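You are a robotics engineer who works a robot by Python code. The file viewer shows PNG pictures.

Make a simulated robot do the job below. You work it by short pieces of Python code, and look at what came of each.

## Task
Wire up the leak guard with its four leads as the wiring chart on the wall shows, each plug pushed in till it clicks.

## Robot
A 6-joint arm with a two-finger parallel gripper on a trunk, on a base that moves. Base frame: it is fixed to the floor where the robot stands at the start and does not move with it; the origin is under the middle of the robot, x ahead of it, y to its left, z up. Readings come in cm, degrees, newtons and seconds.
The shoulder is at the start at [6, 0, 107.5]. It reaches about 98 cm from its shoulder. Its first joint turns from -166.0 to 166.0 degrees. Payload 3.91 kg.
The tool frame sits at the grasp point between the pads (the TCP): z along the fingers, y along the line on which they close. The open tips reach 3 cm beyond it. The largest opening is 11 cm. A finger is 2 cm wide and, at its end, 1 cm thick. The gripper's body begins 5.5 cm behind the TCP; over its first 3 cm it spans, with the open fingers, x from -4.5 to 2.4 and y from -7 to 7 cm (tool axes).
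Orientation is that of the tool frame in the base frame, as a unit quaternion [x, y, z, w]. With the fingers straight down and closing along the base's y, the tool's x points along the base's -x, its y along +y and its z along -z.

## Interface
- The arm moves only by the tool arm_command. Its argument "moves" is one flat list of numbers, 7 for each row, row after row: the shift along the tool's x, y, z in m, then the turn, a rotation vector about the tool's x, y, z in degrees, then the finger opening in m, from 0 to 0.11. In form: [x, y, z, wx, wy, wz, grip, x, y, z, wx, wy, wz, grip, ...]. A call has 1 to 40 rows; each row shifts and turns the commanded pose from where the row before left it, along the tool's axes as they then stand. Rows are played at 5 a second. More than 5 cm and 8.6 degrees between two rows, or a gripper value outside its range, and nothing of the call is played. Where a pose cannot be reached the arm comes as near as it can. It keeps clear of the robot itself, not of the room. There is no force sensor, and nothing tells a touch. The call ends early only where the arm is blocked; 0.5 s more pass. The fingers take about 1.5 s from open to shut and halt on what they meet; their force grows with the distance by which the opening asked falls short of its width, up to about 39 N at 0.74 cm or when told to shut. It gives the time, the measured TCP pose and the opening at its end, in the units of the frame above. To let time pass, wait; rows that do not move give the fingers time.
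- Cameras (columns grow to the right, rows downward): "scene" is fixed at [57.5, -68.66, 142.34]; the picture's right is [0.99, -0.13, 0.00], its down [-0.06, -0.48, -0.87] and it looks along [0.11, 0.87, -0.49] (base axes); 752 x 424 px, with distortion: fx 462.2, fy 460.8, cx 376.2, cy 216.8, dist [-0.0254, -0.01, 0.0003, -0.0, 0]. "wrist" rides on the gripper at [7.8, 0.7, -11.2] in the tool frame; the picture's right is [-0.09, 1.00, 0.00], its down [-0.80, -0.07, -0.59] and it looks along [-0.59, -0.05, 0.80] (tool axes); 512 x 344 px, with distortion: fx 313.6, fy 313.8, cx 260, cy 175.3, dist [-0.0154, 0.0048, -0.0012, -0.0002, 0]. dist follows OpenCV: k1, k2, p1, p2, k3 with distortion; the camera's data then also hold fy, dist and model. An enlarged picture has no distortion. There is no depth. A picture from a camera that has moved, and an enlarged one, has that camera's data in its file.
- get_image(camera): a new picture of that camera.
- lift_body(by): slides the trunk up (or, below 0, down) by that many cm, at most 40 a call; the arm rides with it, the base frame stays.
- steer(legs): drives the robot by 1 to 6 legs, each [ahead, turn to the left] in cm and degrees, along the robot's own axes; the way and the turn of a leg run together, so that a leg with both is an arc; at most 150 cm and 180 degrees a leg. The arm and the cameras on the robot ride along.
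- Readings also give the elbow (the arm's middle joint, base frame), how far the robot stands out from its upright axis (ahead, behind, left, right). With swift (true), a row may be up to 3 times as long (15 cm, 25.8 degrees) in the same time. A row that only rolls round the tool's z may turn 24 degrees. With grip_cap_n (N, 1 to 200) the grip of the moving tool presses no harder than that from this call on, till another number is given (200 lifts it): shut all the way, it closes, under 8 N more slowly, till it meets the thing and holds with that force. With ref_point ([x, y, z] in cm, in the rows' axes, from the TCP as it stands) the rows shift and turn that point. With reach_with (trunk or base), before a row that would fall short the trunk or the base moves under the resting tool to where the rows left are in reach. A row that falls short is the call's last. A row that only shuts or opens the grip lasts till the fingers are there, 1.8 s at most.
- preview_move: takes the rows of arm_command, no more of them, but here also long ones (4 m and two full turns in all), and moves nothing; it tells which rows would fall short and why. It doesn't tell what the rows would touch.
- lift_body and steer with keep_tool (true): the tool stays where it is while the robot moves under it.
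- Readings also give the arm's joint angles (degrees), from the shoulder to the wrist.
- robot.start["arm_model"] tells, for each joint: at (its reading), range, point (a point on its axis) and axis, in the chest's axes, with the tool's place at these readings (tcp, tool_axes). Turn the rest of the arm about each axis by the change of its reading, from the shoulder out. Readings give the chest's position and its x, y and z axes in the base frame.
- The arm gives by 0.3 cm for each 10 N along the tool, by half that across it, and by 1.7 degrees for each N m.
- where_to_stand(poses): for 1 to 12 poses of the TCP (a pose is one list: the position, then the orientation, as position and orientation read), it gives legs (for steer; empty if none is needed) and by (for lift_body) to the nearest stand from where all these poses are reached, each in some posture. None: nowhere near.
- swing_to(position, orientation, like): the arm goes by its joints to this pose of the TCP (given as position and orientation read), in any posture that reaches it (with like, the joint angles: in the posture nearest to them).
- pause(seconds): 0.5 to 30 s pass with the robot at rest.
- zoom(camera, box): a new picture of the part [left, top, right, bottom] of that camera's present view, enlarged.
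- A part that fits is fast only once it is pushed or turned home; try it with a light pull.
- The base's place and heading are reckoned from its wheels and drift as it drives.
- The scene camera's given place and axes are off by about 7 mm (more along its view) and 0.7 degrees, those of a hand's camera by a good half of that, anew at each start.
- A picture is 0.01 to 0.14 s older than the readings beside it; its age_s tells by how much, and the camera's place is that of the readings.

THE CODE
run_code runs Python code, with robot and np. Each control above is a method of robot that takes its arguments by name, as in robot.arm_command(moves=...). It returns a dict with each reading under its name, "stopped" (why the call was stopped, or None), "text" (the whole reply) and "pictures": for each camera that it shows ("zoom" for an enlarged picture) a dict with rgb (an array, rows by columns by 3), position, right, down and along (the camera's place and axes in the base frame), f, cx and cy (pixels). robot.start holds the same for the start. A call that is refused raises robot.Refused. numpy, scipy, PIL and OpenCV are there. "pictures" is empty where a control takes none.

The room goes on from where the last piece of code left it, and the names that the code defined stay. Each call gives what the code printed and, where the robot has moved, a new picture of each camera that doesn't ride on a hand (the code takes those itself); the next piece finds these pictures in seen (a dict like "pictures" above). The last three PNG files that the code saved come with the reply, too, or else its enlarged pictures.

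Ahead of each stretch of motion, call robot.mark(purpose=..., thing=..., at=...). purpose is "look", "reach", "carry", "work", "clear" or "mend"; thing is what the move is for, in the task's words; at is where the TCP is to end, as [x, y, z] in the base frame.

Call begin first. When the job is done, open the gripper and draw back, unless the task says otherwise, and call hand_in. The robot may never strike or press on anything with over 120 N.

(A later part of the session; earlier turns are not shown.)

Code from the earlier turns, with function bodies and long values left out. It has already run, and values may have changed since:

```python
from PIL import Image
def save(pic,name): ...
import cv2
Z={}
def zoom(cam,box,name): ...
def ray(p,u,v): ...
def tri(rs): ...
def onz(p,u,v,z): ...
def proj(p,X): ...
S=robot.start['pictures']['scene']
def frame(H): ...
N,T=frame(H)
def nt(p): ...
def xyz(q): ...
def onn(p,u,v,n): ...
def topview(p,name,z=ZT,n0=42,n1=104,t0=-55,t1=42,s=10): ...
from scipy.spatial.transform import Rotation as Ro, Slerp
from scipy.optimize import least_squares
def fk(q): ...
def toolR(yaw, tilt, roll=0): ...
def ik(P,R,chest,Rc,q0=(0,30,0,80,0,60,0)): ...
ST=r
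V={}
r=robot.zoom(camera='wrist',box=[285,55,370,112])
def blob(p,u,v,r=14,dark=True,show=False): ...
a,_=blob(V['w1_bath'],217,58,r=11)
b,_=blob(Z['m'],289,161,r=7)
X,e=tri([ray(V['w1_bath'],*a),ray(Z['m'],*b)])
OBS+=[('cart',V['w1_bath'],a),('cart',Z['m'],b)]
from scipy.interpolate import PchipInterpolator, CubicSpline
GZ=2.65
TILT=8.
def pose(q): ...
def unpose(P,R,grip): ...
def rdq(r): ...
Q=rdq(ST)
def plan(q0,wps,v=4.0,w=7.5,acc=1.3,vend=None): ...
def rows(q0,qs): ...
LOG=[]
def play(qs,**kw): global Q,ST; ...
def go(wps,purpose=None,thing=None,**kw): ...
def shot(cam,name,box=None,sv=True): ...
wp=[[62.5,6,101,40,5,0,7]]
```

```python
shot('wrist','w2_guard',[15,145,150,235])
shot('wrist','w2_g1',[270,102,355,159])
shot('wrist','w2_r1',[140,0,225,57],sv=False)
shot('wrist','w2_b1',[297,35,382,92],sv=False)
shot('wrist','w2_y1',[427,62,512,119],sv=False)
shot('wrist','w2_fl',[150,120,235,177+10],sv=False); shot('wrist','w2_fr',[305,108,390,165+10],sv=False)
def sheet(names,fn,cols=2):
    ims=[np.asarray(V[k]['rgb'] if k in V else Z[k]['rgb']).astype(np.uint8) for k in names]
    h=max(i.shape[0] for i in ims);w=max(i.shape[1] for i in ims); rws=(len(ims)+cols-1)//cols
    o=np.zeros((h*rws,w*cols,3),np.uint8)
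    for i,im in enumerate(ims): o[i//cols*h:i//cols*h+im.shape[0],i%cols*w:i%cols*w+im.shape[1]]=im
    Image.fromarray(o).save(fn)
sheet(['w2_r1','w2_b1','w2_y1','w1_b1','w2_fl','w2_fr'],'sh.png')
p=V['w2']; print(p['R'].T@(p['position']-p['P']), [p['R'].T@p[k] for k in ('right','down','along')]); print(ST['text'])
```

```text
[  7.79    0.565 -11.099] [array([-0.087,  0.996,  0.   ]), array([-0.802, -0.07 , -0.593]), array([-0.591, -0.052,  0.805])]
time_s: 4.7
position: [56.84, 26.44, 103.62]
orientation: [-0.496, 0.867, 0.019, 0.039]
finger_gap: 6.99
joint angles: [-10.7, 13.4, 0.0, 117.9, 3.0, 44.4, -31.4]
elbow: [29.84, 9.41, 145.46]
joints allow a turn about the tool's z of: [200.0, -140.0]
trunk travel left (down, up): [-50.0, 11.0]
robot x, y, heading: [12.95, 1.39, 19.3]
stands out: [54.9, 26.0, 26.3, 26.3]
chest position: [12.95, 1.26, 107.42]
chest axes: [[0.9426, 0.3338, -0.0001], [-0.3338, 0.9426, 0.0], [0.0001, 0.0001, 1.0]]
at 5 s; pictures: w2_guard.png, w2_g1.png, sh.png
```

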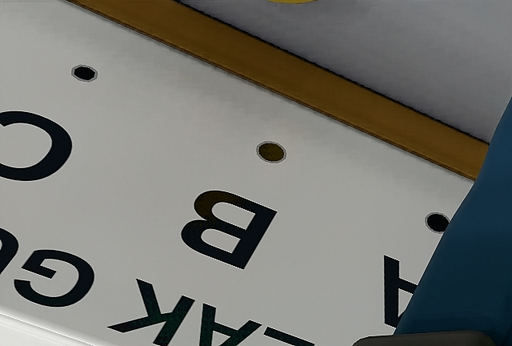

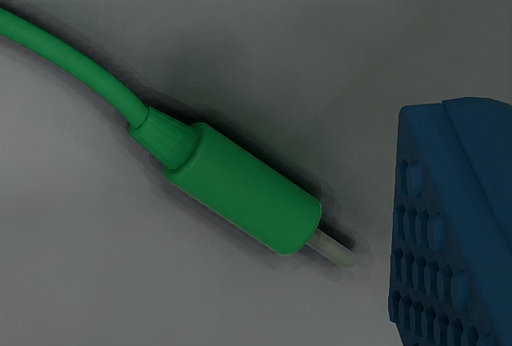

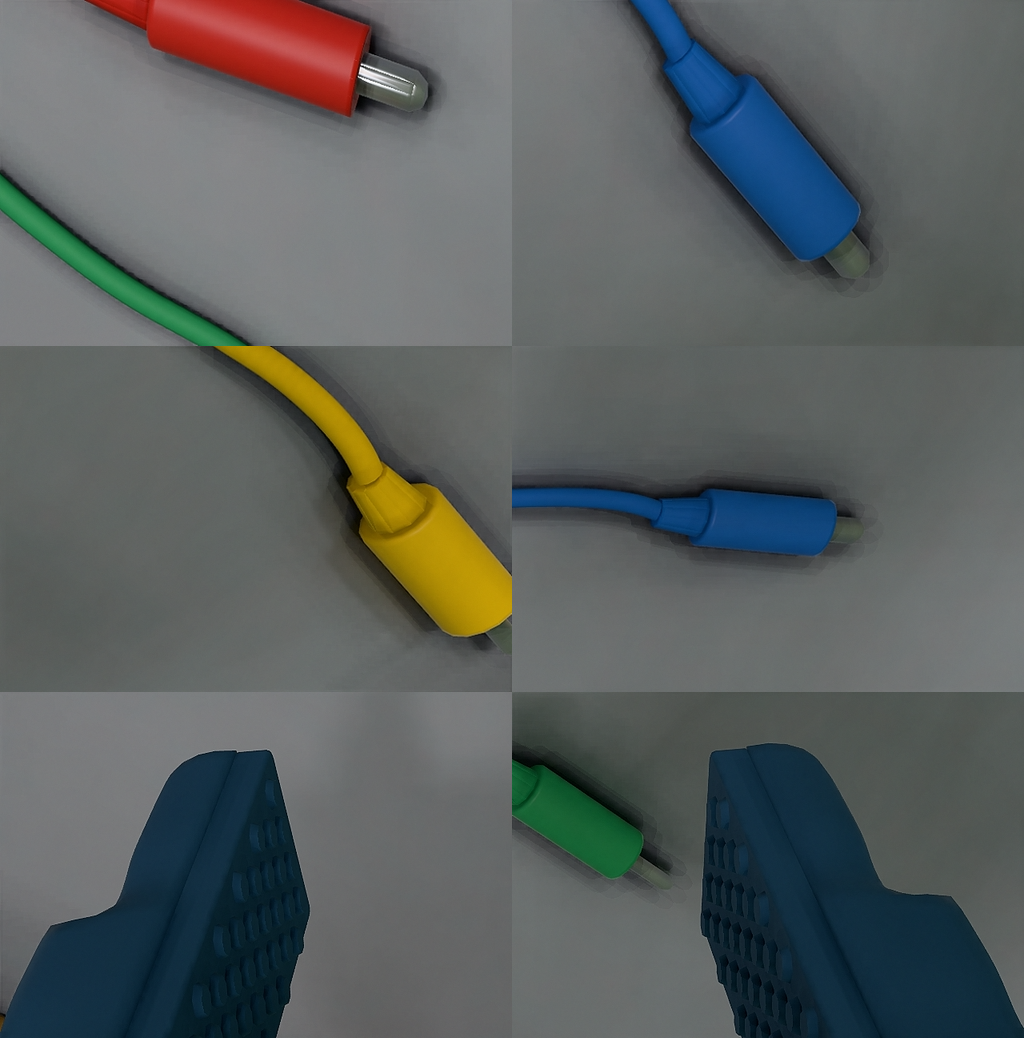

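```python
CN=np.array([7.8,0.7,-11.2])
def ortho(M):
    u,s,vt=np.linalg.svd(M); return u@vt
RN=ortho(np.array([[-0.0872,0.9962,0],[-0.801,-0.070,-0.594],[-0.592,-0.052,0.804]]).T)
RS=ortho(np.array([S['right'],S['down'],S['along']]).T); PS=np.array(S['position'],float)
for k in Z:
    Z[k]['cam']='scene' if abs(Z[k]['position'][1]+68.66)<.1 else 'wrist'
def nrm(p,uv):
    if p.get('dist') is not None:
        K=np.array([[p['f'],0,p['cx']],[0,p.get('fy',p['f']),p['cy']],[0,0,1]])
        return cv2.undistortPoints(np.array([[uv]],float),K,np.array(p['dist'],float))[0,0]
    return np.array([(uv[0]-p['cx'])/p['f'],(uv[1]-p['cy'])/p['f']])
def stop_pose(p):
    Rc=ortho(np.array([p['right'],p['down'],p['along']]).T); R2=Rc@RN.T
    R=Ro.from_matrix([R2,p['R']]).mean().as_matrix()
    P2=p['position']-R@CN
    return (P2+p['P'])/2,R
OB=[(n,p,np.array(uv,float),0.7) for n,p,uv in OBS]
def add(n,k,uv,s=1.0): OB.append((n,V[k] if k in V else Z[k],np.array(uv,float),s))
add('C','w2_guard',blob(V['w2_guard'],84,73,r=18)[0],.7); add('B','w2_guard',(271.5,152),1); add('A','w2_guard',(439,223),1.5)
add('g1t','w1_g1',(379,177.5),1.5); add('g1t','w2_g1',(346,257),1.5)
add('r1t','w1_r1',(275,132),1.5); add('r1t','w2_r1',(407,89),2)
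add('b1t','w1_b1',(338,183.5),1.5); add('b1t','w2_b1',(339,260),2)
for n,k,uv,r_ in (('HOT','h',(371,287),16),('COLD','h',(250,188),14),('WASHER','g',(312,257),8)): add(n,k,blob(Z[k],*uv,r=r_)[0],.7)
FO=[(V['w1_fl'],(287,120),1,-1,11.01,2),(V['w1_fl'],(346,303),-1,-1,11.01,4),(V['w1_fr'],(133,98),1,1,11.01,2),(V['w1_fr'],(106,300),-1,1,11.01,6),
    (V['w2_fl'],(271,59),1,-1,6.99,2),(V['w2_fl'],(310,219),-1,-1,6.99,4),(V['w2_fr'],(199,60),1,1,6.99,2),(V['w2_fr'],(189,230),-1,1,6.99,8)]
SOCK=['COLD','HOT','A','B','C','D','BATH','WASHER']
PTS={}; CAL=dict(he=np.zeros(6),sc=np.zeros(6),stops={})
def he_of(x): return CN+x[:3],RN@Ro.from_rotvec(np.radians(x[3:6])).as_matrix()
def sc_of(x): return PS+x[:3],RS@Ro.from_rotvec(np.radians(x[3:6])).as_matrix()
def tool_of(p,dx=None):
    if '_sp' not in p: p['_sp']=stop_pose(p)
    P,R=p['_sp']; dx=CAL['stops'].get(p['stop'],np.zeros(6)) if dx is None else dx
    return P+dx[:3],Ro.from_rotvec(np.radians(dx[3:])).as_matrix()@R
def cam_of(p):
    if p['cam']=='scene': return sc_of(CAL['sc'])
    P,R=tool_of(p); c,Rc=he_of(CAL['he']); return P+R@c,R@Rc
def cray(p,uv):
    o,R=cam_of(p); d=R@np.r_[nrm(p,uv),1]; return o,d/np.linalg.norm(d)
def cproj(p,X):
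    o,R=cam_of(p); return proj(dict(p,position=o,right=R[:,0],down=R[:,1],along=R[:,2]),X)
ONTAB=['g1t','r1t','b1t']
def BA(verbose=True):
    names=sorted({o[0] for o in OB}); stops=sorted({o[1]['stop'] for o in OB if o[1]['cam']=='wrist'})
    for n in names:
        if n not in PTS:
            rs=[cray(o[1],o[2]) for o in OB if o[0]==n]
            PTS[n]=tri(rs)[0] if len(rs)>1 else rs[0][0]+rs[0][1]*(85.3-rs[0][0]@N)/(rs[0][1]@N)
    ex=CAL.get('ex',np.array([0.92,0.0,85.2,85.3,0,88.5,2.97]))
    x0=np.r_[CAL['he'],CAL['sc'],ex,np.ravel([CAL['stops'].get(s,np.zeros(6)) for s in stops]),np.ravel([PTS[n] for n in names])]
    nn=[nrm(o[1],o[2]) for o in OB]; fn=[nrm(o[0],o[1]) for o in FO]; ns=len(stops); rep={o[1]['stop']:o[1] for o in OB if o[1]['cam']=='wrist'}
    def f(x,det=False):
        c,Rc=he_of(x[:6]); sc=sc_of(x[6:12]); hw,dy,zt,nf,sl,zs,tz=x[12:19]; D=x[19:19+6*ns].reshape(-1,6); X=dict(zip(names,x[19+6*ns:].reshape(-1,3)))
        cams={}
        for s,d in zip(stops,D):
            P,R=tool_of(rep[s],d); cams[s]=(P+R@c,R@Rc)
        res=[]
        for (n,p,uv,s),m in zip(OB,nn):
            o,R=sc if p['cam']=='scene' else cams[p['stop']]; Y=R.T@(X[n]-o); res+=list((Y[:2]/Y[2]-m)*p['f']/s)
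        if det: return np.array(res).reshape(-1,2)
        for (p,uv,sx,sy,gap,s),m in zip(FO,fn):
            Y=Rc.T@(np.array([sx*hw,sy*(gap/2+dy),tz])-c); res+=list((Y[:2]/Y[2]-m)*p['f']/s)
        res+=list(x[:3]/.3)+list(x[3:6]/.35)+list(x[6:9]/1.2)+list(x[9:12]/.8)+[(hw-.95)/.1,(dy-.02)/.05,(tz-2.97)/.05]
        res+=list((D/np.array([.06]*3+[.12]*3)).ravel())
        res+=[(X[n][2]-zt)/.03 for n in ONTAB if n in X]
        for n in SOCK:
            q=nt(X[n]); res+=[(q[0]-nf-sl*q[1]/100)/.02]
            if n in 'ABCD': res+=[(q[2]-zs)/.01]
        return np.array(res)
    s=least_squares(f,x0,loss='soft_l1',f_scale=2.); x=s.x; sd=np.sqrt(np.diag(np.linalg.pinv(s.jac.T@s.jac)))
    CAL.update(he=x[:6],sc=x[6:12],ex=x[12:19]); CAL['stops'].update(zip(stops,x[19:19+6*ns].reshape(-1,6))); PTS.update(zip(names,x[19+6*ns:].reshape(-1,3)))
    if verbose:
        print('cost',2*s.cost,len(s.fun)-len(x)); print('he',x[:6],sd[:6]); print('sc',x[6:12]); print('ex',x[12:19],sd[12:19])
        for st in stops[-4:]: print(st,CAL['stops'][st])
        for n,e in zip(names,sd[19+6*ns:].reshape(-1,3)): print(n,nt(PTS[n]),e)
        R=f(x,True); print([(OB[i][0],OB[i][1].get('stop'),np.round(R[i],1)) for i in np.argsort(-np.abs(R).max(1))[:4]])
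BA()
```

```text
cost 14.12846938256054 39
he [ 0.508 -0.194 -0.029  0.048 -0.458  0.214] [0.08  0.07  0.105 0.209 0.224 0.097]
sc [-0.979  0.771 -0.747  0.001  0.827  0.541]
ex [ 0.963  0.063 85.483 85.188  2.411 89.023  2.97 ] [0.016 0.032 0.324 0.246 0.408 0.266 0.049]
0 [ 0.003 -0.014  0.006 -0.067 -0.021  0.013]
1 [-0.001  0.012 -0.004  0.022  0.012  0.016]
A [85.263  3.011 89.024] [0.209 0.206 0.267]
B [85.139 -2.018 89.024] [0.214 0.178 0.266]
BATH [ 84.632 -23.117  89.007] [0.248 0.135 0.274]
C [85.014 -7.055 89.023] [0.221 0.158 0.266]
COLD [85.78  24.568 89.061] [0.22  0.366 0.293]
D [ 84.895 -12.07   89.022] [0.227 0.146 0.267]
HOT [85.526 14.034 89.04 ] [0.211 0.283 0.281]
WASHER [ 84.376 -33.671  89.007] [0.276 0.168 0.29 ]
b1t [60.477 14.93  85.482] [0.104 0.204 0.325]
cart [ 72.535 -18.111  91.376] [0.195 0.106 0.276]
g1t [67.684 18.254 85.482] [0.127 0.257 0.326]
r1t [63.47   0.851 85.484] [0.122 0.119 0.324]
[('A', 1, array([-0.3, -0.6])), ('g1t', 1, array([0.2, 0.5])), ('b1t', 1, array([-0.2, -0.5])), ('g1t', 0, array([-0.5, -0.5]))]
at 5 s; pictures: none, as the robot has not moved
```

```python
def cz(p,uv,z):
    o,d=cray(p,uv); return nt(o+d*(z-o[2])/d[2])
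zt=CAL['ex'][2]
a=cz(V['w1_g1'],(169,190.5),zt); b=cz(V['w1_g1'],(379,177.5),zt); print(a,b,np.linalg.norm(b-a))
a2=cz(V['w2_g1'],(139,121),zt); b2=cz(V['w2_g1'],(346,257),zt); print(a2,b2,np.linalg.norm(b2-a2))
d=(b2-a2)/np.linalg.norm(b2-a2); yaw=np.degrees(np.arctan2(d[1],d[0])); print(yaw,np.degrees(np.arctan2(*(b-a)[1::-1])))
G=b2-d*2.95; print(G)
go([[G[0]-.3,G[1]-2,94,yaw-12,TILT,0,4.5],[G[0],G[1]-.2,89.3,yaw,TILT,0,4]],'reach','green lead')
shot('wrist','w3')
```

```text
[67.567 13.175 85.483] [67.705 18.278 85.483] 5.10555396619912
[67.566 13.247 85.483] [67.672 18.238 85.483] 4.991691646820851
88.78042611241693 88.45321774195169
[67.609 15.289 85.483]
t 7.0 rows 10 cmd [67.61 15.09 89.3  88.78  8.    0.    4.  ] meas-cmd [-0.01  0.11 -0.07 -0.33 -0.24  0.25] gap 4.1 stopped None
at 7 s; pictures: scene, w3.png
```

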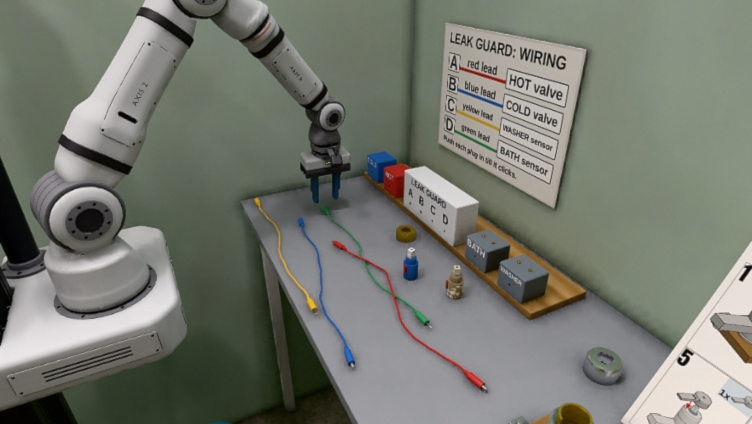

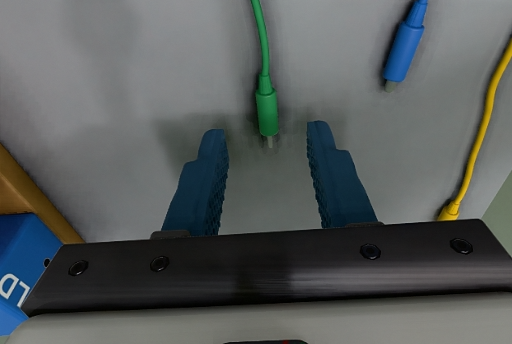

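```python
shot('wrist','w3_g1',[205,65,335,155]); shot('wrist','w3_b1',[350,45,435,102],sv=False); shot('wrist','w3_cold',[5,233,90,290],sv=False); shot('wrist','w3_g1t',[228,105,313,162],sv=False)
shot('scene','s3',[270,150,395,230])
sheet(['w3_b1','w3_cold','w3_g1t'],'sh.png')
print(cproj(V['w3_g1t'],PTS['g1t']),cproj(V['w3_b1'],PTS['b1t']),cproj(V['w3_cold'],PTS['COLD']))
```

```text
[254.197 250.162] [234.604 263.927] [250.12  182.895]
at 7 s; pictures: w3_g1.png, s3.png, sh.png
```

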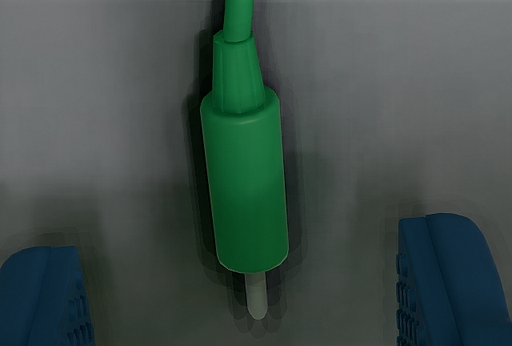

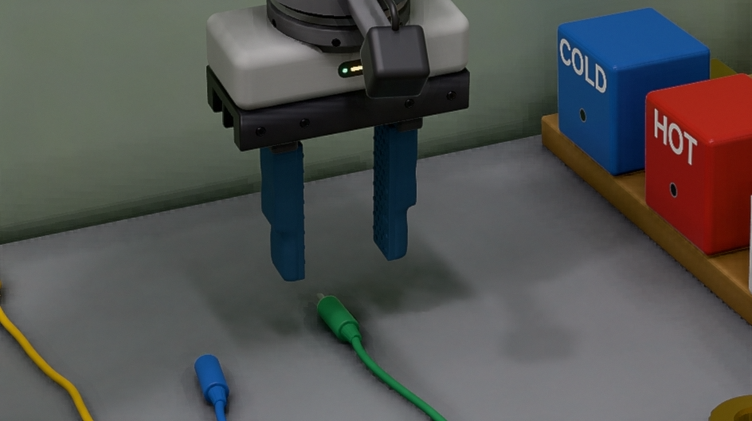

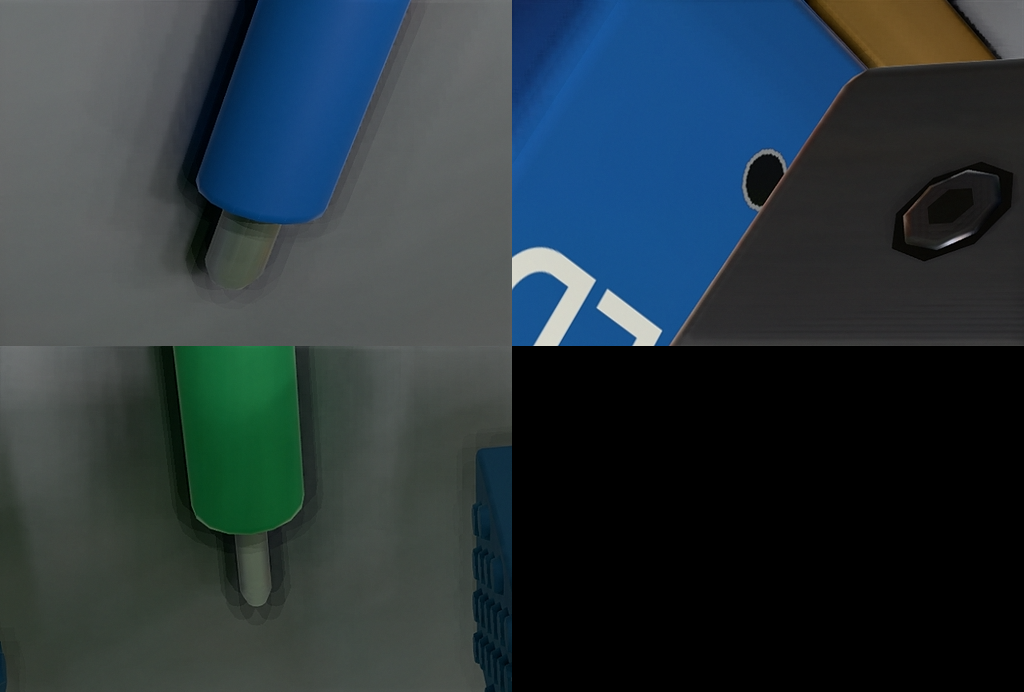

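```python
add('g1t','w3_g1t',(256.5,245),2); add('b1t','w3_b1',(236,260),2.5); add('COLD','w3_cold',(254,180),1.5); add('g1t','s3',(321,298),2)
add('g1r','w1_g1',(170,190.5),2); add('g1r','w2_g1',(140,122),3); add('g1r','w3_g1',(234,43),3); ONTAB.append('g1r')
FO+=[(V['w3_g1'],(76,247),1,-1,4.05,2),(V['w3_g1'],(399,219),1,1,4.05,2)]
BA()
def cmask(p,col):
    im=np.asarray(p['rgb']).astype(float); r,g,b=im[...,0],im[...,1],im[...,2]; s=r+g+b+15
    return dict(green=(g-r)/s,red=(r-g)/s,blue=(b-r)/s,yellow=(np.minimum(r,g)-b)/s)[col]
p=V['w3_g1']; m=cmask(p,'green'); zt=CAL['ex'][2]
for v in (130,180,240):
    row=m[v]; idx=np.where(row[180:320]>0.2)[0]+180
    print(v,idx[0],idx[-1],np.linalg.norm(cz(p,(idx[0]-.5,v),zt)-cz(p,(idx[-1]+.5,v),zt)),cz(p,((idx[0]+idx[-1])/2,v),zt))
print(cz(p,(256,309),zt),cz(p,(234,43),zt))
```

```text
cost 19.978239357264652 55
he [ 0.549 -0.162 -0.115  0.079 -0.552  0.201] [0.067 0.054 0.085 0.174 0.17  0.092]
sc [-1.095  0.848 -0.192 -0.209  0.837  0.765]
ex [ 0.968  0.095 85.461 85.034  2.369 89.173  2.974] [0.015 0.023 0.147 0.16  0.344 0.19  0.049]
0 [ 0.007 -0.021  0.003 -0.067 -0.02   0.02 ]
1 [-0.013  0.008 -0.019  0.005  0.021  0.004]
2 [ 0.008  0.011  0.016  0.017 -0.005  0.008]
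A [85.106  2.924 89.174] [0.136 0.135 0.19 ]
B [84.985 -2.09  89.173] [0.144 0.119 0.19 ]
BATH [ 84.486 -23.147  89.158] [0.194 0.108 0.215]
C [84.863 -7.115 89.173] [0.153 0.109 0.19 ]
COLD [85.61  24.349 89.234] [0.117 0.25  0.181]
D [ 84.746 -12.119  89.172] [0.163 0.106 0.191]
HOT [85.363 13.883 89.206] [0.123 0.202 0.185]
WASHER [ 84.236 -33.681  89.142] [0.226 0.148 0.239]
b1t [60.44  14.907 85.461] [0.067 0.086 0.144]
cart [ 72.38  -18.123  91.586] [0.138 0.083 0.194]
g1r [67.542 13.226 85.464] [0.061 0.1   0.151]
g1t [67.666 18.229 85.456] [0.06  0.115 0.15 ]
r1t [63.432  0.801 85.464] [0.061 0.069 0.15 ]
[('g1r', 0, array([ 1.1, -0.1])), ('g1t', 0, array([-0.8, -0.3])), ('g1r', 2, array([-0.4, -0.7])), ('r1t', 0, array([-0.7, -0.1]))]
130 191 279 1.3668633039647375 [67.673 14.678 85.461]
180 196 285 1.428956015545159 [67.687 15.578 85.461]
240 203 286 1.3900144279959856 [67.748 16.736 85.461]
[67.705 18.209 85.461] [67.528 13.261 85.461]
at 7 s; pictures: none, as the robot has not moved
```

```python
print(cz(p,(241,116),zt+.6),cz(p,(253,273),zt+.6))
G=np.array([67.60,15.38,85.47])
robot.mark(purpose='reach',thing='green lead',at=list(np.round(pose(np.r_[G,88.8,TILT,0,3])[0],2)))
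qs=plan(Q,[[G[0],G[1]-.06,G[2],88.8,TILT,0,3.2]],v=2,acc=.6)
last=qs[-1].copy(); last[6]=0
play(list(qs)+[last])
shot('wrist','w4'); shot('wrist','w4_g1',[200,100,350,220]); shot('scene','s4',[270,160,395,240])
```

```text
[67.533 14.108 86.061] [67.65  16.977 86.061]
t 9.1 rows 6 cmd [67.6  15.32 85.47 88.8   8.    0.    0.  ] meas-cmd [ 0.22 -0.04 -0.03  0.05 -0.2  -0.03] gap 1.09 stopped None
at 9 s; pictures: scene, w4.png, w4_g1.png, s4.png
```

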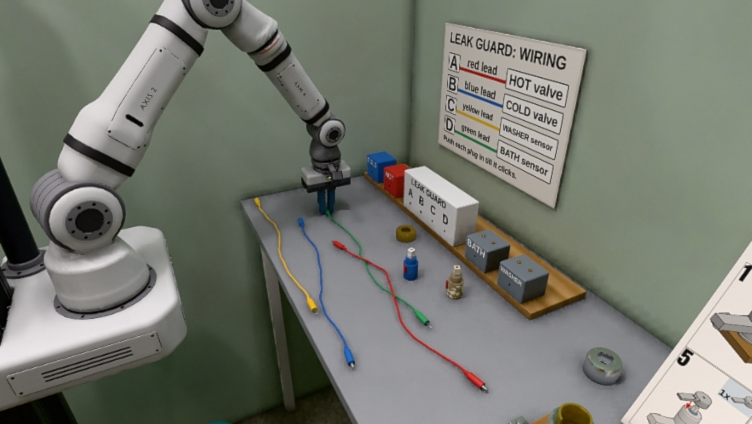

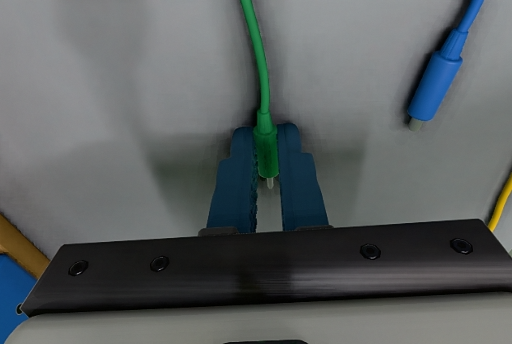

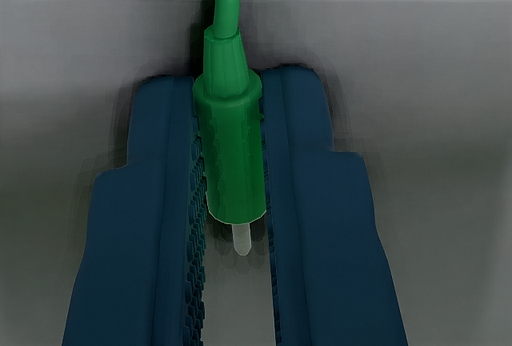

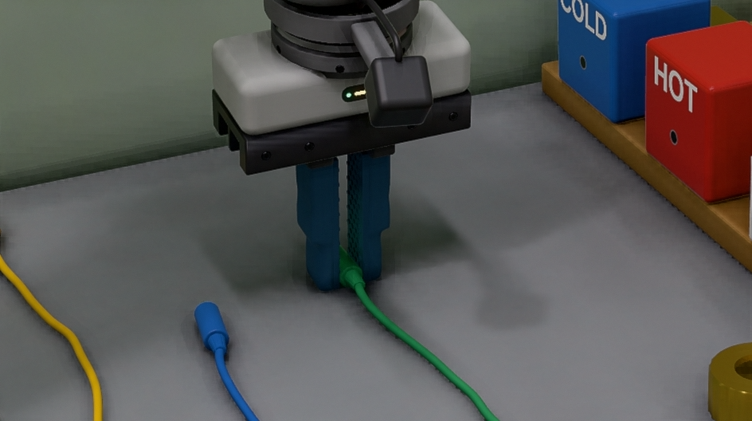

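```python
shot('wrist','w4_tip',[226,150,311,207]); shot('wrist','w4_b1',[380,85,465,142],sv=False)
print(cproj(V['w4_tip'],PTS['g1t']),cproj(V['w4_b1'],PTS['b1t']))
sheet(['w4_tip','w4_b1'],'sh.png')
go([[68.3,13.5,89.5,82,TILT,0,0],[72,3,95,45,TILT,0,0],[76,-8.5,94.5,6,TILT,0,0]],'carry','green lead',v=3.5,acc=1.0)
shot('wrist','w5'); shot('scene','s5',[290,160,520,330])
```

```text
[286.212 205.687] [205.594 238.82 ]
t 12.5 rows 15 cmd [76.  -8.5 94.5  6.   8.   0.   0. ] meas-cmd [ 0.21  0.05  0.02 -0.24  0.24  0.04] gap 1.09 stopped None
at 13 s; pictures: scene, sh.png, w5.png, s5.png
```

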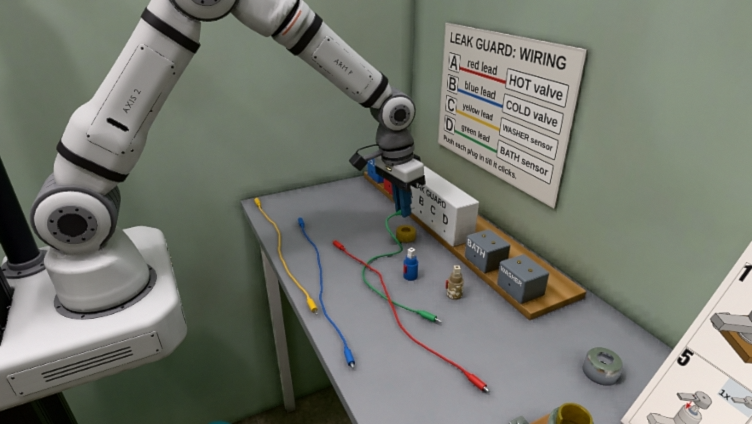

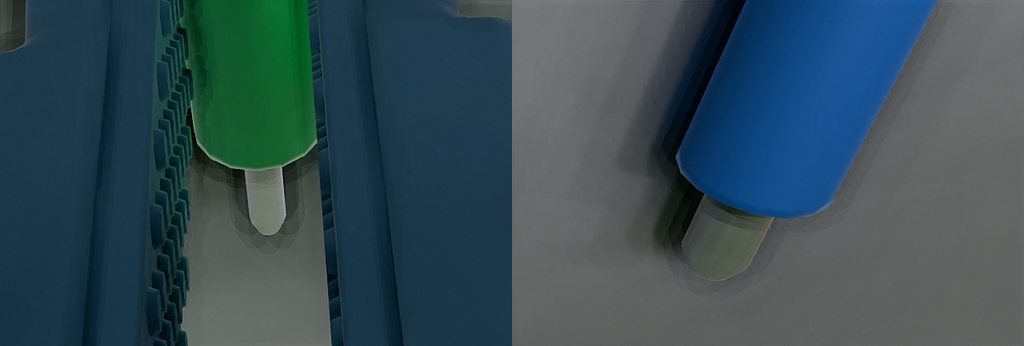

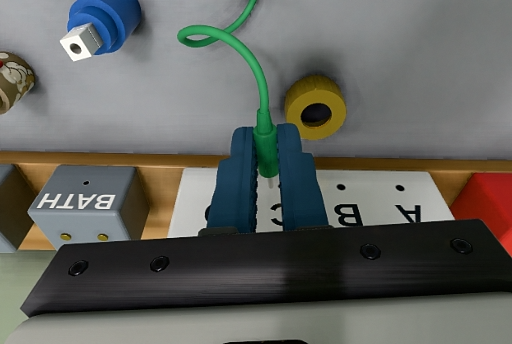

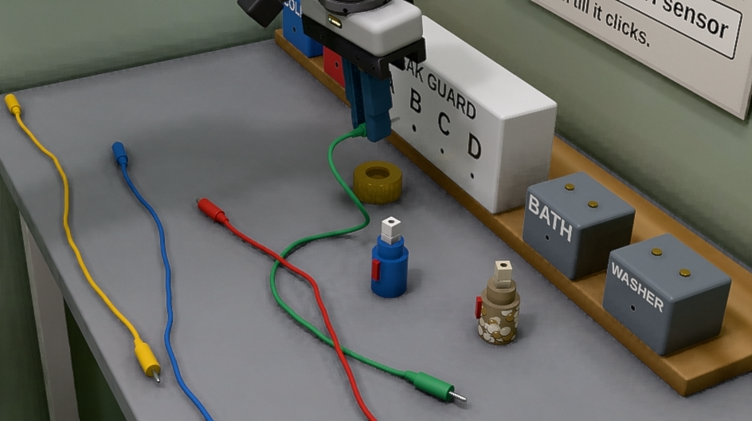

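```python
add('b1t','w4_b1',(204,246),3)
def zat(name,X,k=None,cam='wrist',half=42.5,sv=False):
    base=dict(V[k]); u,v=cproj(base,X); 
    W,Hh=(512,344) if cam=='wrist' else (752,424); hw=half if cam=='wrist' else 62.6; hh=hw*Hh/W
    u=np.clip(u,hw,W-hw); v=np.clip(v,hh,Hh-hh)
    return shot(cam,name,[u-hw,v-hh,u+hw,v+hh],sv=sv)
def addhole(n,base,r=26,s=.8):
    k=base+'_'+n; p=zat(k,PTS[n],base); e=cproj(p,PTS[n]); uv,a=blob(p,*e,r=r); uv,a=blob(p,*uv,r=r); print(n,e,uv,a); add(n,k,uv,s); return k
ks=[addhole(n,'w5') for n in ('A','B','BATH')]+[addhole('cart','w5',r=42,s=1.5)]
shot('wrist','w5_tip',[226,150,311,207],sv=False)
sheet(ks+['w5_tip'],'sh.png')
X,e=tri([cray(V['w5'],(180,35)),cray(V['s5'],(367,222))]); print(nt(X),e)
```

```text
A [253.948 172.443] [262.337 177.234] 1274.7355371900828
B [253.953 172.418] [262.868 176.237] 1333.5517241379307
BATH [255.769 171.48 ] [262.455 172.316] 614.0555555555555
cart [256.328 172.736] [272.836 172.793] 3142.8360655737706
[ 72.949 -13.408  88.553] [0.07, 0.07]
at 13 s; pictures: sh.png
```

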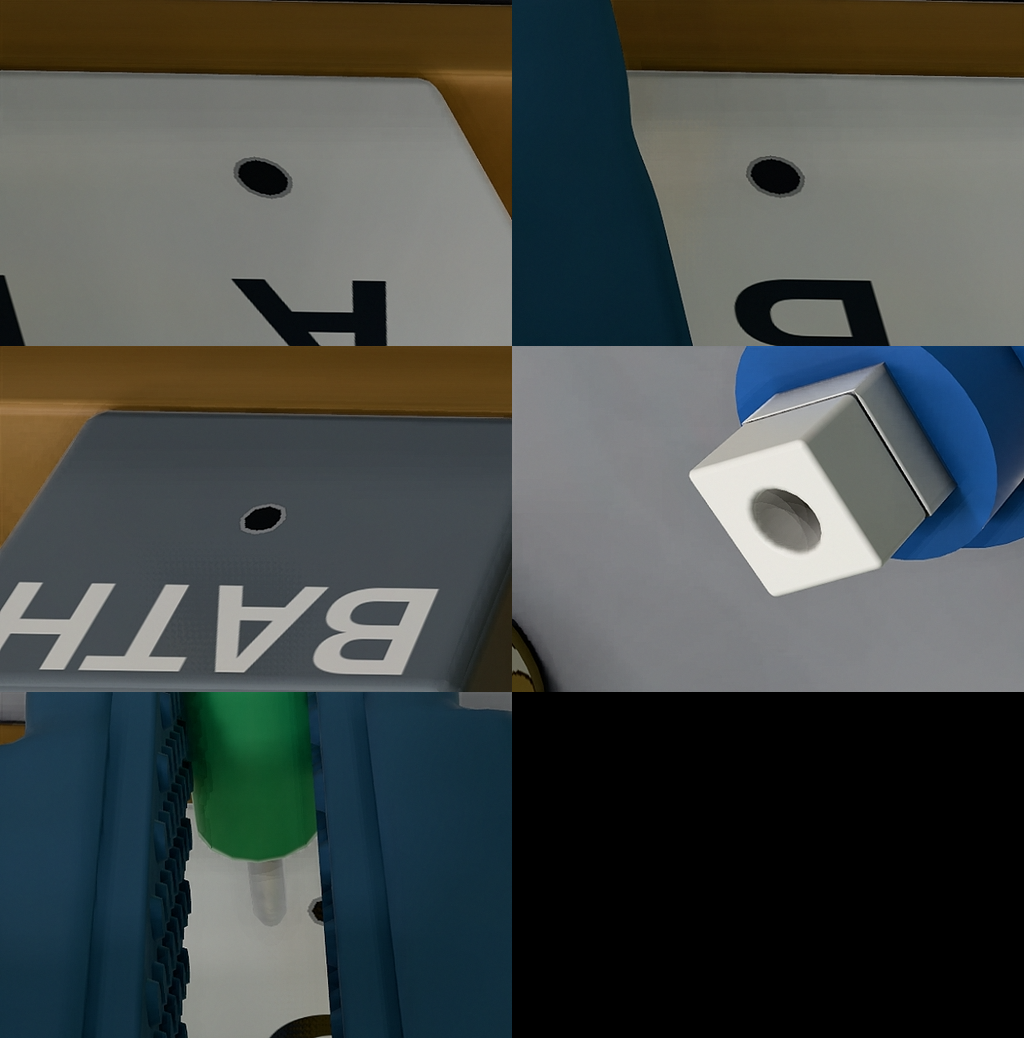

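```python
OB[-1]=('cart',V['w5_cart'],np.array([274.5,174.]),1.5)
BA()
def tip_tool(p,uv,z):
    X=xyz(cz(p,uv,z)); P,R=tool_of(p); return R.T@(X-P)
zt=CAL['ex'][2]
tp=tip_tool(V['w4_tip'],(268.5,217),zt); rp=tip_tool(V['w4_g1'],(222,36),zt); print(tp,rp,(tp-rp)/np.linalg.norm(tp-rp),np.linalg.norm(tp-rp))
for i,(c,m) in enumerate(LOG):
    p=[v for v in V.values() if v['stop']==i+1 and v['cam']=='wrist'][0]; print(np.round(unpose(*tool_of(p),0)[:6]-c[:6],2), np.round(m[:6]-c[:6],2))
```

```text
cost 23.74558296073824 65
he [ 0.544 -0.18  -0.092  0.059 -0.487  0.163] [0.056 0.044 0.079 0.151 0.142 0.085]
sc [-1.065  0.995 -0.432 -0.124  0.828  0.662]
ex [ 0.967  0.089 85.462 85.033  2.38  89.194  2.973] [0.015 0.021 0.116 0.106 0.298 0.129 0.049]
1 [-0.018  0.026 -0.005  0.029  0.011  0.005]
2 [ 0.006  0.04   0.038  0.037 -0.011  0.012]
3 [ 0.    -0.013 -0.008 -0.001 -0.004  0.006]
4 [ 0.009 -0.059 -0.012 -0.069  0.021  0.063]
A [85.109  2.989 89.195] [0.089 0.1   0.129]
B [84.985 -2.019 89.194] [0.092 0.086 0.129]
BATH [ 84.485 -23.066  89.186] [0.122 0.082 0.139]
C [84.864 -7.041 89.193] [0.097 0.082 0.129]
COLD [85.614 24.422 89.241] [0.094 0.203 0.149]
D [ 84.746 -12.044  89.193] [0.103 0.081 0.13 ]
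HOT [85.366 13.955 89.217] [0.09  0.165 0.144]
WASHER [ 84.234 -33.588  89.174] [0.147 0.123 0.162]
b1t [60.449 14.948 85.462] [0.056 0.065 0.113]
cart [ 72.413 -18.051  91.566] [0.083 0.064 0.126]
g1r [67.553 13.274 85.465] [0.05 0.08 0.12]
g1t [67.673 18.28  85.456] [0.048 0.091 0.119]
r1t [63.453  0.845 85.466] [0.048 0.055 0.119]
[('g1r', 0, array([ 1. , -0.1])), ('g1t', 0, array([-0.9, -0.3])), ('r1t', 0, array([-0.8, -0. ])), ('g1r', 2, array([-0.4, -0.6]))]
[-2.996 -0.013  3.051] [ 1.968 -0.001  2.368] [-0.991 -0.002  0.136] 5.0107914458141405
[ 0.13  0.07 -0.08  0.05 -0.06 -0.3 ] [ 0.09  0.09 -0.02  0.03 -0.04 -0.33]
[ 0.1   0.16 -0.13 -0.32 -0.2   0.2 ] [-0.01  0.11 -0.07 -0.33 -0.24  0.25]
[ 0.17 -0.01 -0.02  0.02 -0.17 -0.07] [ 0.22 -0.04 -0.03  0.05 -0.2  -0.03]
[ 0.19 -0.01  0.   -0.2   0.2  -0.07] [ 0.21  0.05  0.02 -0.24  0.24  0.04]
at 13 s; pictures: none, as the robot has not moved
```

```python
ZTAB=84.86
OBST=[(72.4,-18.05,1.8,89.3),(72.4,-18.05,.9,91.6),(76.6,-27.7,1.8,89.3),(76.6,-27.7,.9,91.6),(78.7,-5.0,2.3,86.9)]
def resample(P,n):
    P=np.array(P,float); s=np.r_[0,np.cumsum(np.linalg.norm(np.diff(P,axis=0),axis=1))]; f=CubicSpline(s,P); X=f(np.linspace(0,s[-1],400))
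    s=np.r_[0,np.cumsum(np.linalg.norm(np.diff(X,axis=0),axis=1))]; return np.array([np.interp(np.linspace(0,s[-1],n),s,X[:,k]) for k in range(3)]).T,s[-1]
def sim(X,qs,l,fixed=False,Lg=4.5,mu=.7,hold=4,extra=None,mp=3.):
    # X[0] = the held plug's front face; nodes 0..3 are the plug
    X=X.copy(); n=len(X); Vv=np.zeros_like(X); m=np.full(n,l); m[:3]*=mp; m[-3:]*=mp; rad=np.full(n,.2); rad[:3]=.6; rad[-3:]=.6
    B=np.full(n-2,Lg**3/l**3); B[:2]*=5; B[-2:]*=5; dt=4e-4; M=(m/981)[:,None]; out=[X.copy()]; hit=np.zeros((len(OBST),2)); mind=np.full(len(OBST),99.)
    qs=np.array(list(qs)+[qs[-1]]*hold); X0=X.copy(); ns=int(.2/dt)
    def cl(q):
        P,R=pose(q); f=R@np.array([-np.cos(np.radians(TILT)),0,np.sin(np.radians(TILT))]); f=nt(f); return q[:3]+f*(1.65-l*np.arange(4))[:,None]
    a=X[:4].copy()
    for q in qs:
        b=cl(q)
        for k in range(ns):
            e=np.diff(X,axis=0); L=np.sqrt((e*e).sum(1))[:,None]; u=e/L; fe=1500*(L-l)*u
            du=np.diff(u,axis=0)*B[:,None]*l*l; g=np.zeros_like(u); g[1:]+=du; g[:-1]-=du; g=(g-(g*u).sum(1)[:,None]*u)/L; fe+=g
            F=np.zeros_like(X); F[:-1]+=fe; F[1:]-=fe; F[:,2]-=m; F-=8*M*Vv
            if k%5==0:
                FO_=np.zeros_like(X)
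                for j,(on,ot,r_,top) in enumerate(OBST):
                    d=X[:,:2]-(on,ot); D=np.sqrt((d*d).sum(1)); ph=r_+rad-D; pv=top+rad-X[:,2]; mind[j]=min(mind[j],np.maximum(-ph,-pv)[4:].min())
                    c=(ph>0)&(pv>0)
                    if c.any():
                        side=c&(ph<pv); tp_=c&~side; FO_[side,:2]+=100*(ph/D)[side,None]*d[side]; FO_[tp_,2]+=100*pv[tp_]
                        hit[j]=np.maximum(hit[j],[100*ph[side].sum(),(100*ph*(X[:,2]-ZTAB))[side].sum()])
                FO_[:,0]-=100*np.clip(X[:,0]-84.3,0,9)*(X[:,2]<92)*(X[:,1]>-39)
            F+=FO_; Vv+=F/M*dt
            zf=ZTAB+rad; vz=np.maximum(Vv[:,2],np.minimum((zf-X[:,2])/dt,5)); jn=vz-Vv[:,2]; Vv[:,2]=vz
            sp=np.sqrt(Vv[:,0]**2+Vv[:,1]**2)+1e-9; Vv[:,:2]*=np.clip(1-mu*(jn if extra is None else jn*extra)/sp,0,1)[:,None]
            X+=Vv*dt; X[:4]=a+(b-a)*(k+1)/ns; Vv[:4]=0
            if fixed: X[-4:]=X0[-4:]; Vv[-4:]=0
        a=b; out.append(X.copy())
    return np.array(out),hit,mind
def draw(tracks,fn,cols=None):
    s=9; im=np.full((50*s+22*s,95*s,3),200,np.uint8); px=lambda a:(int((40-a[1])*s),int((92-a[0])*s)); pz=lambda a:(int((40-a[1])*s),int((72-(a[2]-ZTAB)*.8)*s)-3)
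    cv2.line(im,px((85.6,33)),px((84.1,-39)),(90,60,20),2); cv2.line(im,px((48.5,35)),px((48,-55)),(0,0,0),1)
    for o in OBST: cv2.circle(im,px(o),int(o[2]*s),(60,60,60),2)
    for k in SOCK: cv2.circle(im,px(nt(PTS[k])),3,(0,0,0),-1)
    for t_ in range(-50,40,10): cv2.putText(im,str(t_),px((90,t_)),0,.4,(0,0,0))
    for n_ in range(50,90,10): cv2.putText(im,str(n_),px((n_,40)),0,.4,(0,0,0))
    for X,c,w in tracks:
        cv2.polylines(im,[np.array([px(a) for a in X])],False,c,w); cv2.polylines(im,[np.array([pz(a) for a in X])],False,c,w)
    Image.fromarray(im).save(fn)
def trace(p,pts,z=85.06): return np.array([cz(p,uv,z) for uv in pts])
g0=trace(V['w1'],[(441,95),(421,96),(408,95),(380,99),(340,105),(310,108),(285,103),(265,99),(230,98),(205,99),(185,108),(165,115),(140,119),(118,122)])
X0,Lg_=resample(g0,37); l=Lg_/36; print(Lg_,l); X0[:3,2]=X0[-3:,2]=85.46
q4=LOG[2][0]; qs=plan(q4,[[68.3,13.5,89.5,82,TILT,0,0],[72,3,95,45,TILT,0,0],[76,-8.5,94.5,6,TILT,0,0]],v=3.5,acc=1.0)
import time; t0=time.time(); res={}
for Lg,mu in ((3.5,.7),(5,.7),(6.5,.7),(5,.4)): res[Lg,mu]=sim(X0,qs,l,Lg=Lg,mu=mu)[0][-1]
print(time.time()-t0)
im=np.asarray(V['s5']['rgb']).astype(np.uint8).copy()
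for (k,X),c in zip(res.items(),[(255,255,0),(255,0,255),(0,255,255),(255,255,255)]): cv2.polylines(im,[np.array([cproj(V['s5'],xyz(a)) for a in X]).astype(np.int32)],False,c,1)
Image.fromarray(im).save('simcmp.png')
```

```text
50.70568689983117 1.408491302773088
3.958131790161133
at 13 s; pictures: simcmp.png
```

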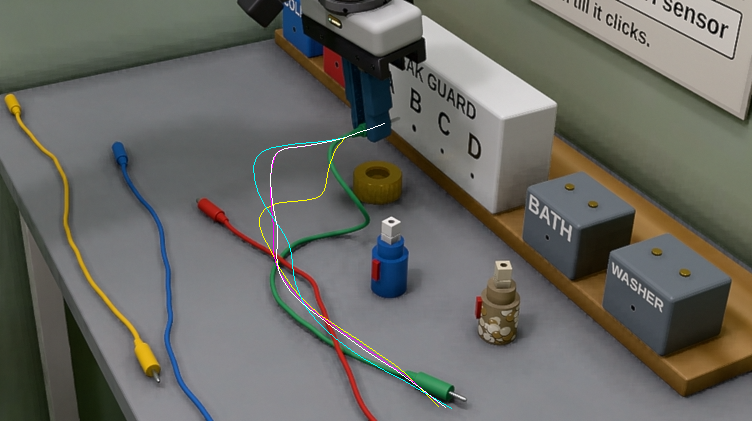

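```python
FY=-1.36
go([[78.6,-9.3,93.2,2,TILT,0,0],[80.2,-11.0,90.8,FY,TILT,0,0]],'carry','green lead',v=2,acc=.7)
shot('wrist','w6'); shot('scene','s6',[340,190,490,300])
```

```text
t 14.6 rows 6 cmd [ 80.2  -11.    90.8   -1.36   8.     0.     0.  ] meas-cmd [ 0.14 -0.14 -0.05 -0.03 -0.23 -0.08] gap 1.09 stopped None
at 15 s; pictures: scene, w6.png, s6.png
```

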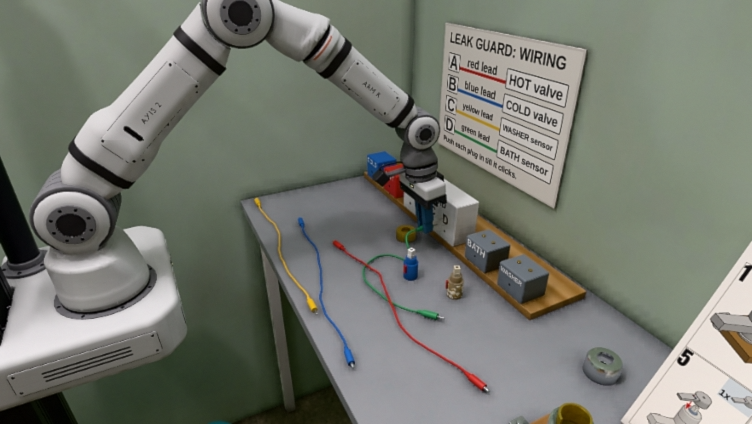

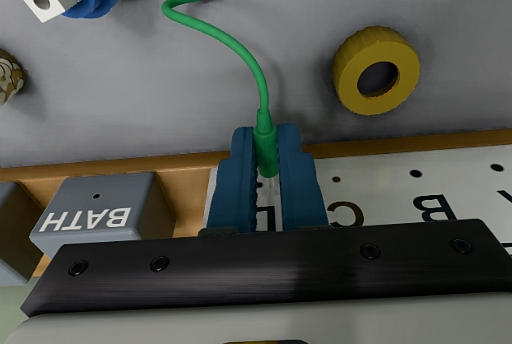

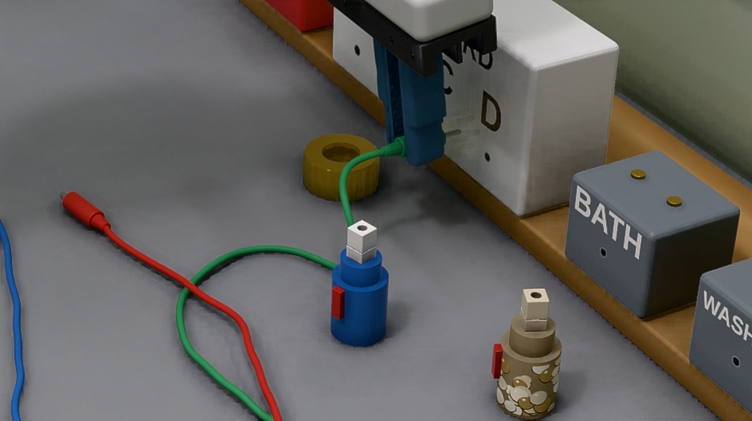

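```python
for z in (85.1,86,87,88): print(cz(V['w6'],(163,8),z), cproj(V['s6'],xyz(cz(V['w6'],(163,8),z))))
print(cz(V['w6'],(117,2),85),cz(V['w6'],(117,2),87))
ks=[addhole(n,'w6',r=36) for n in ('A','B','C','BATH')]
shot('wrist','w6_tip',[226,150,311,207],sv=False); shot('wrist','w6_c',[70,0,240,114],sv=False)
sheet(ks+['w6_tip','w6_c'],'sh.png')
BA()
P,R=tool_of(V['w6']); print('tip',nt(P+R@tp), cproj(V['s6'],P+R@tp))
```

```text
[ 74.768 -15.996  85.1  ] [374.408 296.474]
[ 74.541 -15.718  86.   ] [368.84  281.628]
[ 74.289 -15.409  87.   ] [362.611 265.018]
[ 74.037 -15.1    88.   ] [356.336 248.286]
[ 74.206 -18.363  85.   ] [ 73.766 -17.492  87.   ]
A [422.195 172.919] [420.737 172.418] 2382.282051282051
B [254.411 172.332] [252.945 171.707] 2313.5391304347827
C [255.044 171.959] [252.845 172.677] 1273.602409638554
BATH [256.147 171.968] [254.796 171.283] 850.9577464788733
cost 24.420492321724858 73
he [ 0.542 -0.174 -0.097  0.072 -0.508  0.166] [0.052 0.036 0.076 0.14  0.117 0.079]
sc [-1.069  0.946 -0.436 -0.112  0.826  0.665]
ex [ 0.967  0.09  85.468 85.027  2.35  89.197  2.973] [0.015 0.02  0.11  0.086 0.265 0.107 0.049]
2 [ 0.005  0.036  0.039  0.038 -0.014  0.013]
3 [-0.    -0.016 -0.009 -0.001 -0.004  0.008]
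4 [ 0.012 -0.065 -0.015 -0.066  0.03   0.059]
5 [-0.     0.009 -0.     0.001 -0.    -0.001]
A [85.1    2.975 89.198] [0.073 0.078 0.108]
B [84.976 -2.031 89.197] [0.075 0.065 0.108]
BATH [ 84.484 -23.081  89.176] [0.097 0.062 0.113]
C [84.865 -7.057 89.198] [0.078 0.058 0.108]
COLD [85.599 24.396 89.257] [0.085 0.174 0.133]
D [ 84.742 -12.058  89.196] [0.082 0.063 0.108]
HOT [85.354 13.934 89.229] [0.079 0.144 0.127]
WASHER [ 84.237 -33.602  89.162] [0.118 0.108 0.137]
b1t [60.449 14.941 85.468] [0.052 0.059 0.108]
cart [ 72.41  -18.061  91.559] [0.069 0.05  0.11 ]
g1r [67.551 13.266 85.471] [0.047 0.073 0.114]
g1t [67.672 18.27  85.462] [0.045 0.083 0.113]
r1t [63.448  0.838 85.472] [0.045 0.047 0.114]
[('g1r', 0, array([ 1. , -0.1])), ('g1t', 0, array([-0.8, -0.3])), ('r1t', 0, array([-0.8, -0. ])), ('g1r', 2, array([-0.4, -0.7]))]
tip [ 83.318 -11.18   90.744] [459.506 132.689]
at 15 s; pictures: sh.png
```

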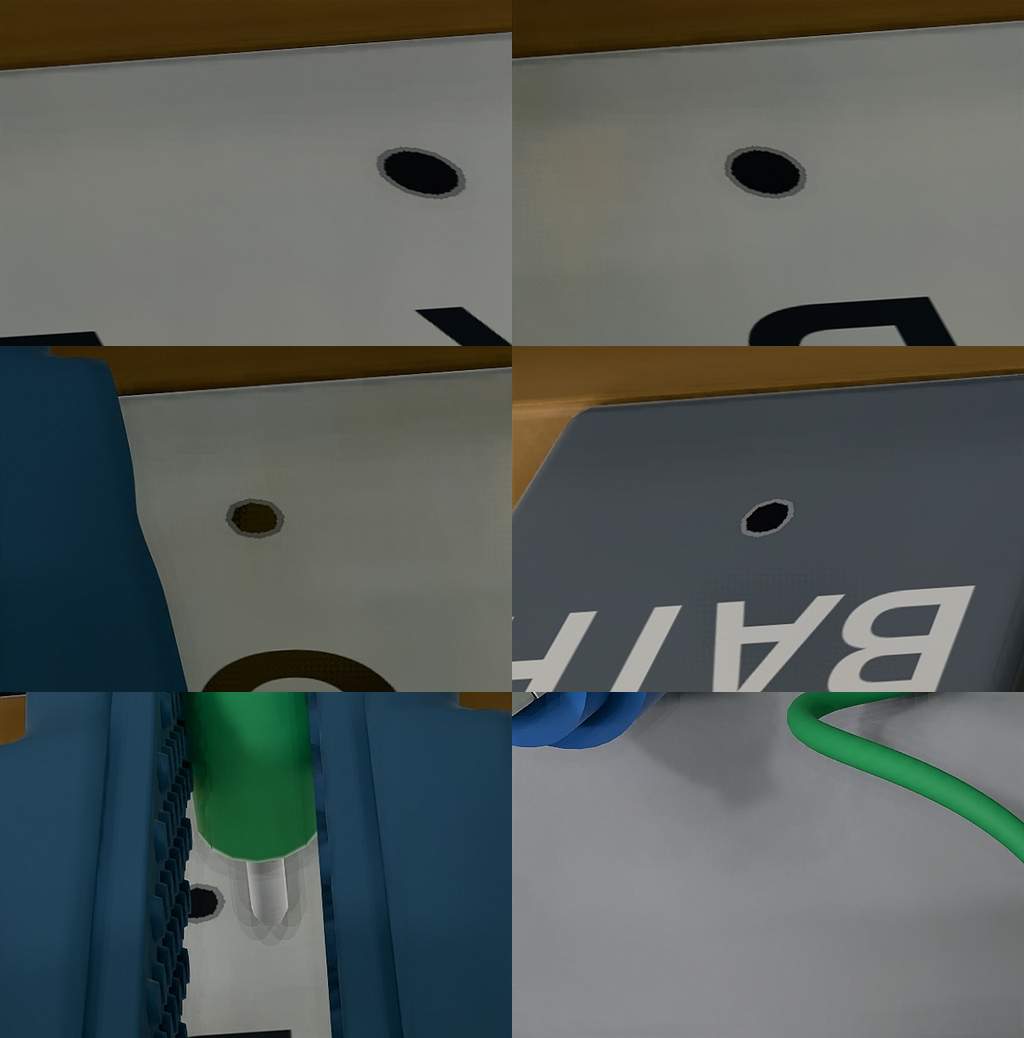

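```python
go([[80.7,-11.75,89.5,FY,TILT,0,0],[81.02,-11.88,89.25,FY,TILT,0,0]],'carry','green lead',v=1,acc=.4)
shot('wrist','w7',sv=False); shot('wrist','w7_tip',[226,150,311,207],sv=False)
shot('scene','s7b',sv=False); zat('s7',PTS['D'],'s7b',cam='scene')
def mark_img(k,pts,crop=None,sc=2):
    im=np.asarray(V[k]['rgb']).astype(np.uint8).copy(); x0=y0=0
    if crop is not None:
        x0=int(max(0,crop[0]-crop[2])); y0=int(max(0,crop[1]-crop[2])); im=im[y0:y0+2*crop[2],x0:x0+2*crop[2]]
    im=cv2.resize(im,None,fx=sc,fy=sc,interpolation=cv2.INTER_CUBIC)
    for uv,c in pts:
        u,v=(np.array(uv)-(x0,y0)+.5)*sc-.5; cv2.drawMarker(im,(int(round(u)),int(round(v))),c,cv2.MARKER_CROSS,9,1)
    return im,(x0,y0,sc)
def look(sock,kw,ks_,tp,fn='al.png'):
    P,R=tool_of(V[kw]); X=P+R@tp; print('tip - socket',nt(X)-nt(PTS[sock]))
    a=cproj(V[kw],X);b=cproj(V[kw],PTS[sock]);c=cproj(V[ks_],X);d=cproj(V[ks_],PTS[sock]); print('wrist tip',a,'hole',b,'scene tip',c,'hole',d)
    i1,o1=mark_img(kw,[(a,(255,0,255)),(b,(0,255,255))],crop=(a[0],a[1],90),sc=3); i2,o2=mark_img(ks_,[(c,(255,0,255)),(d,(0,255,255))],crop=(d[0]-10,d[1],45),sc=6); print(o1,o2)
    h=max(len(i1),len(i2)); pad=lambda i:np.pad(i,((0,h-len(i)),(0,0),(0,0)))
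    Image.fromarray(np.hstack([pad(i1),pad(i2)])).save(fn)
look('D','w7_tip','s7',tp); save(V['w7'],'w7.png')
```

```text
t 16.1 rows 5 cmd [ 81.02 -11.88  89.25  -1.36   8.     0.     0.  ] meas-cmd [ 0.12  0.03  0.04 -0.03 -0.23 -0.08] gap 1.09 stopped None
tip - socket [-0.602  0.138  0.094]
wrist tip [268.541 216.98 ] hole [260.148 253.048] scene tip [360.166 210.201] hole [375.454 210.131]
(178, 126, 3) (320, 165, 6)
at 16 s; pictures: scene, al.png, w7.png
```

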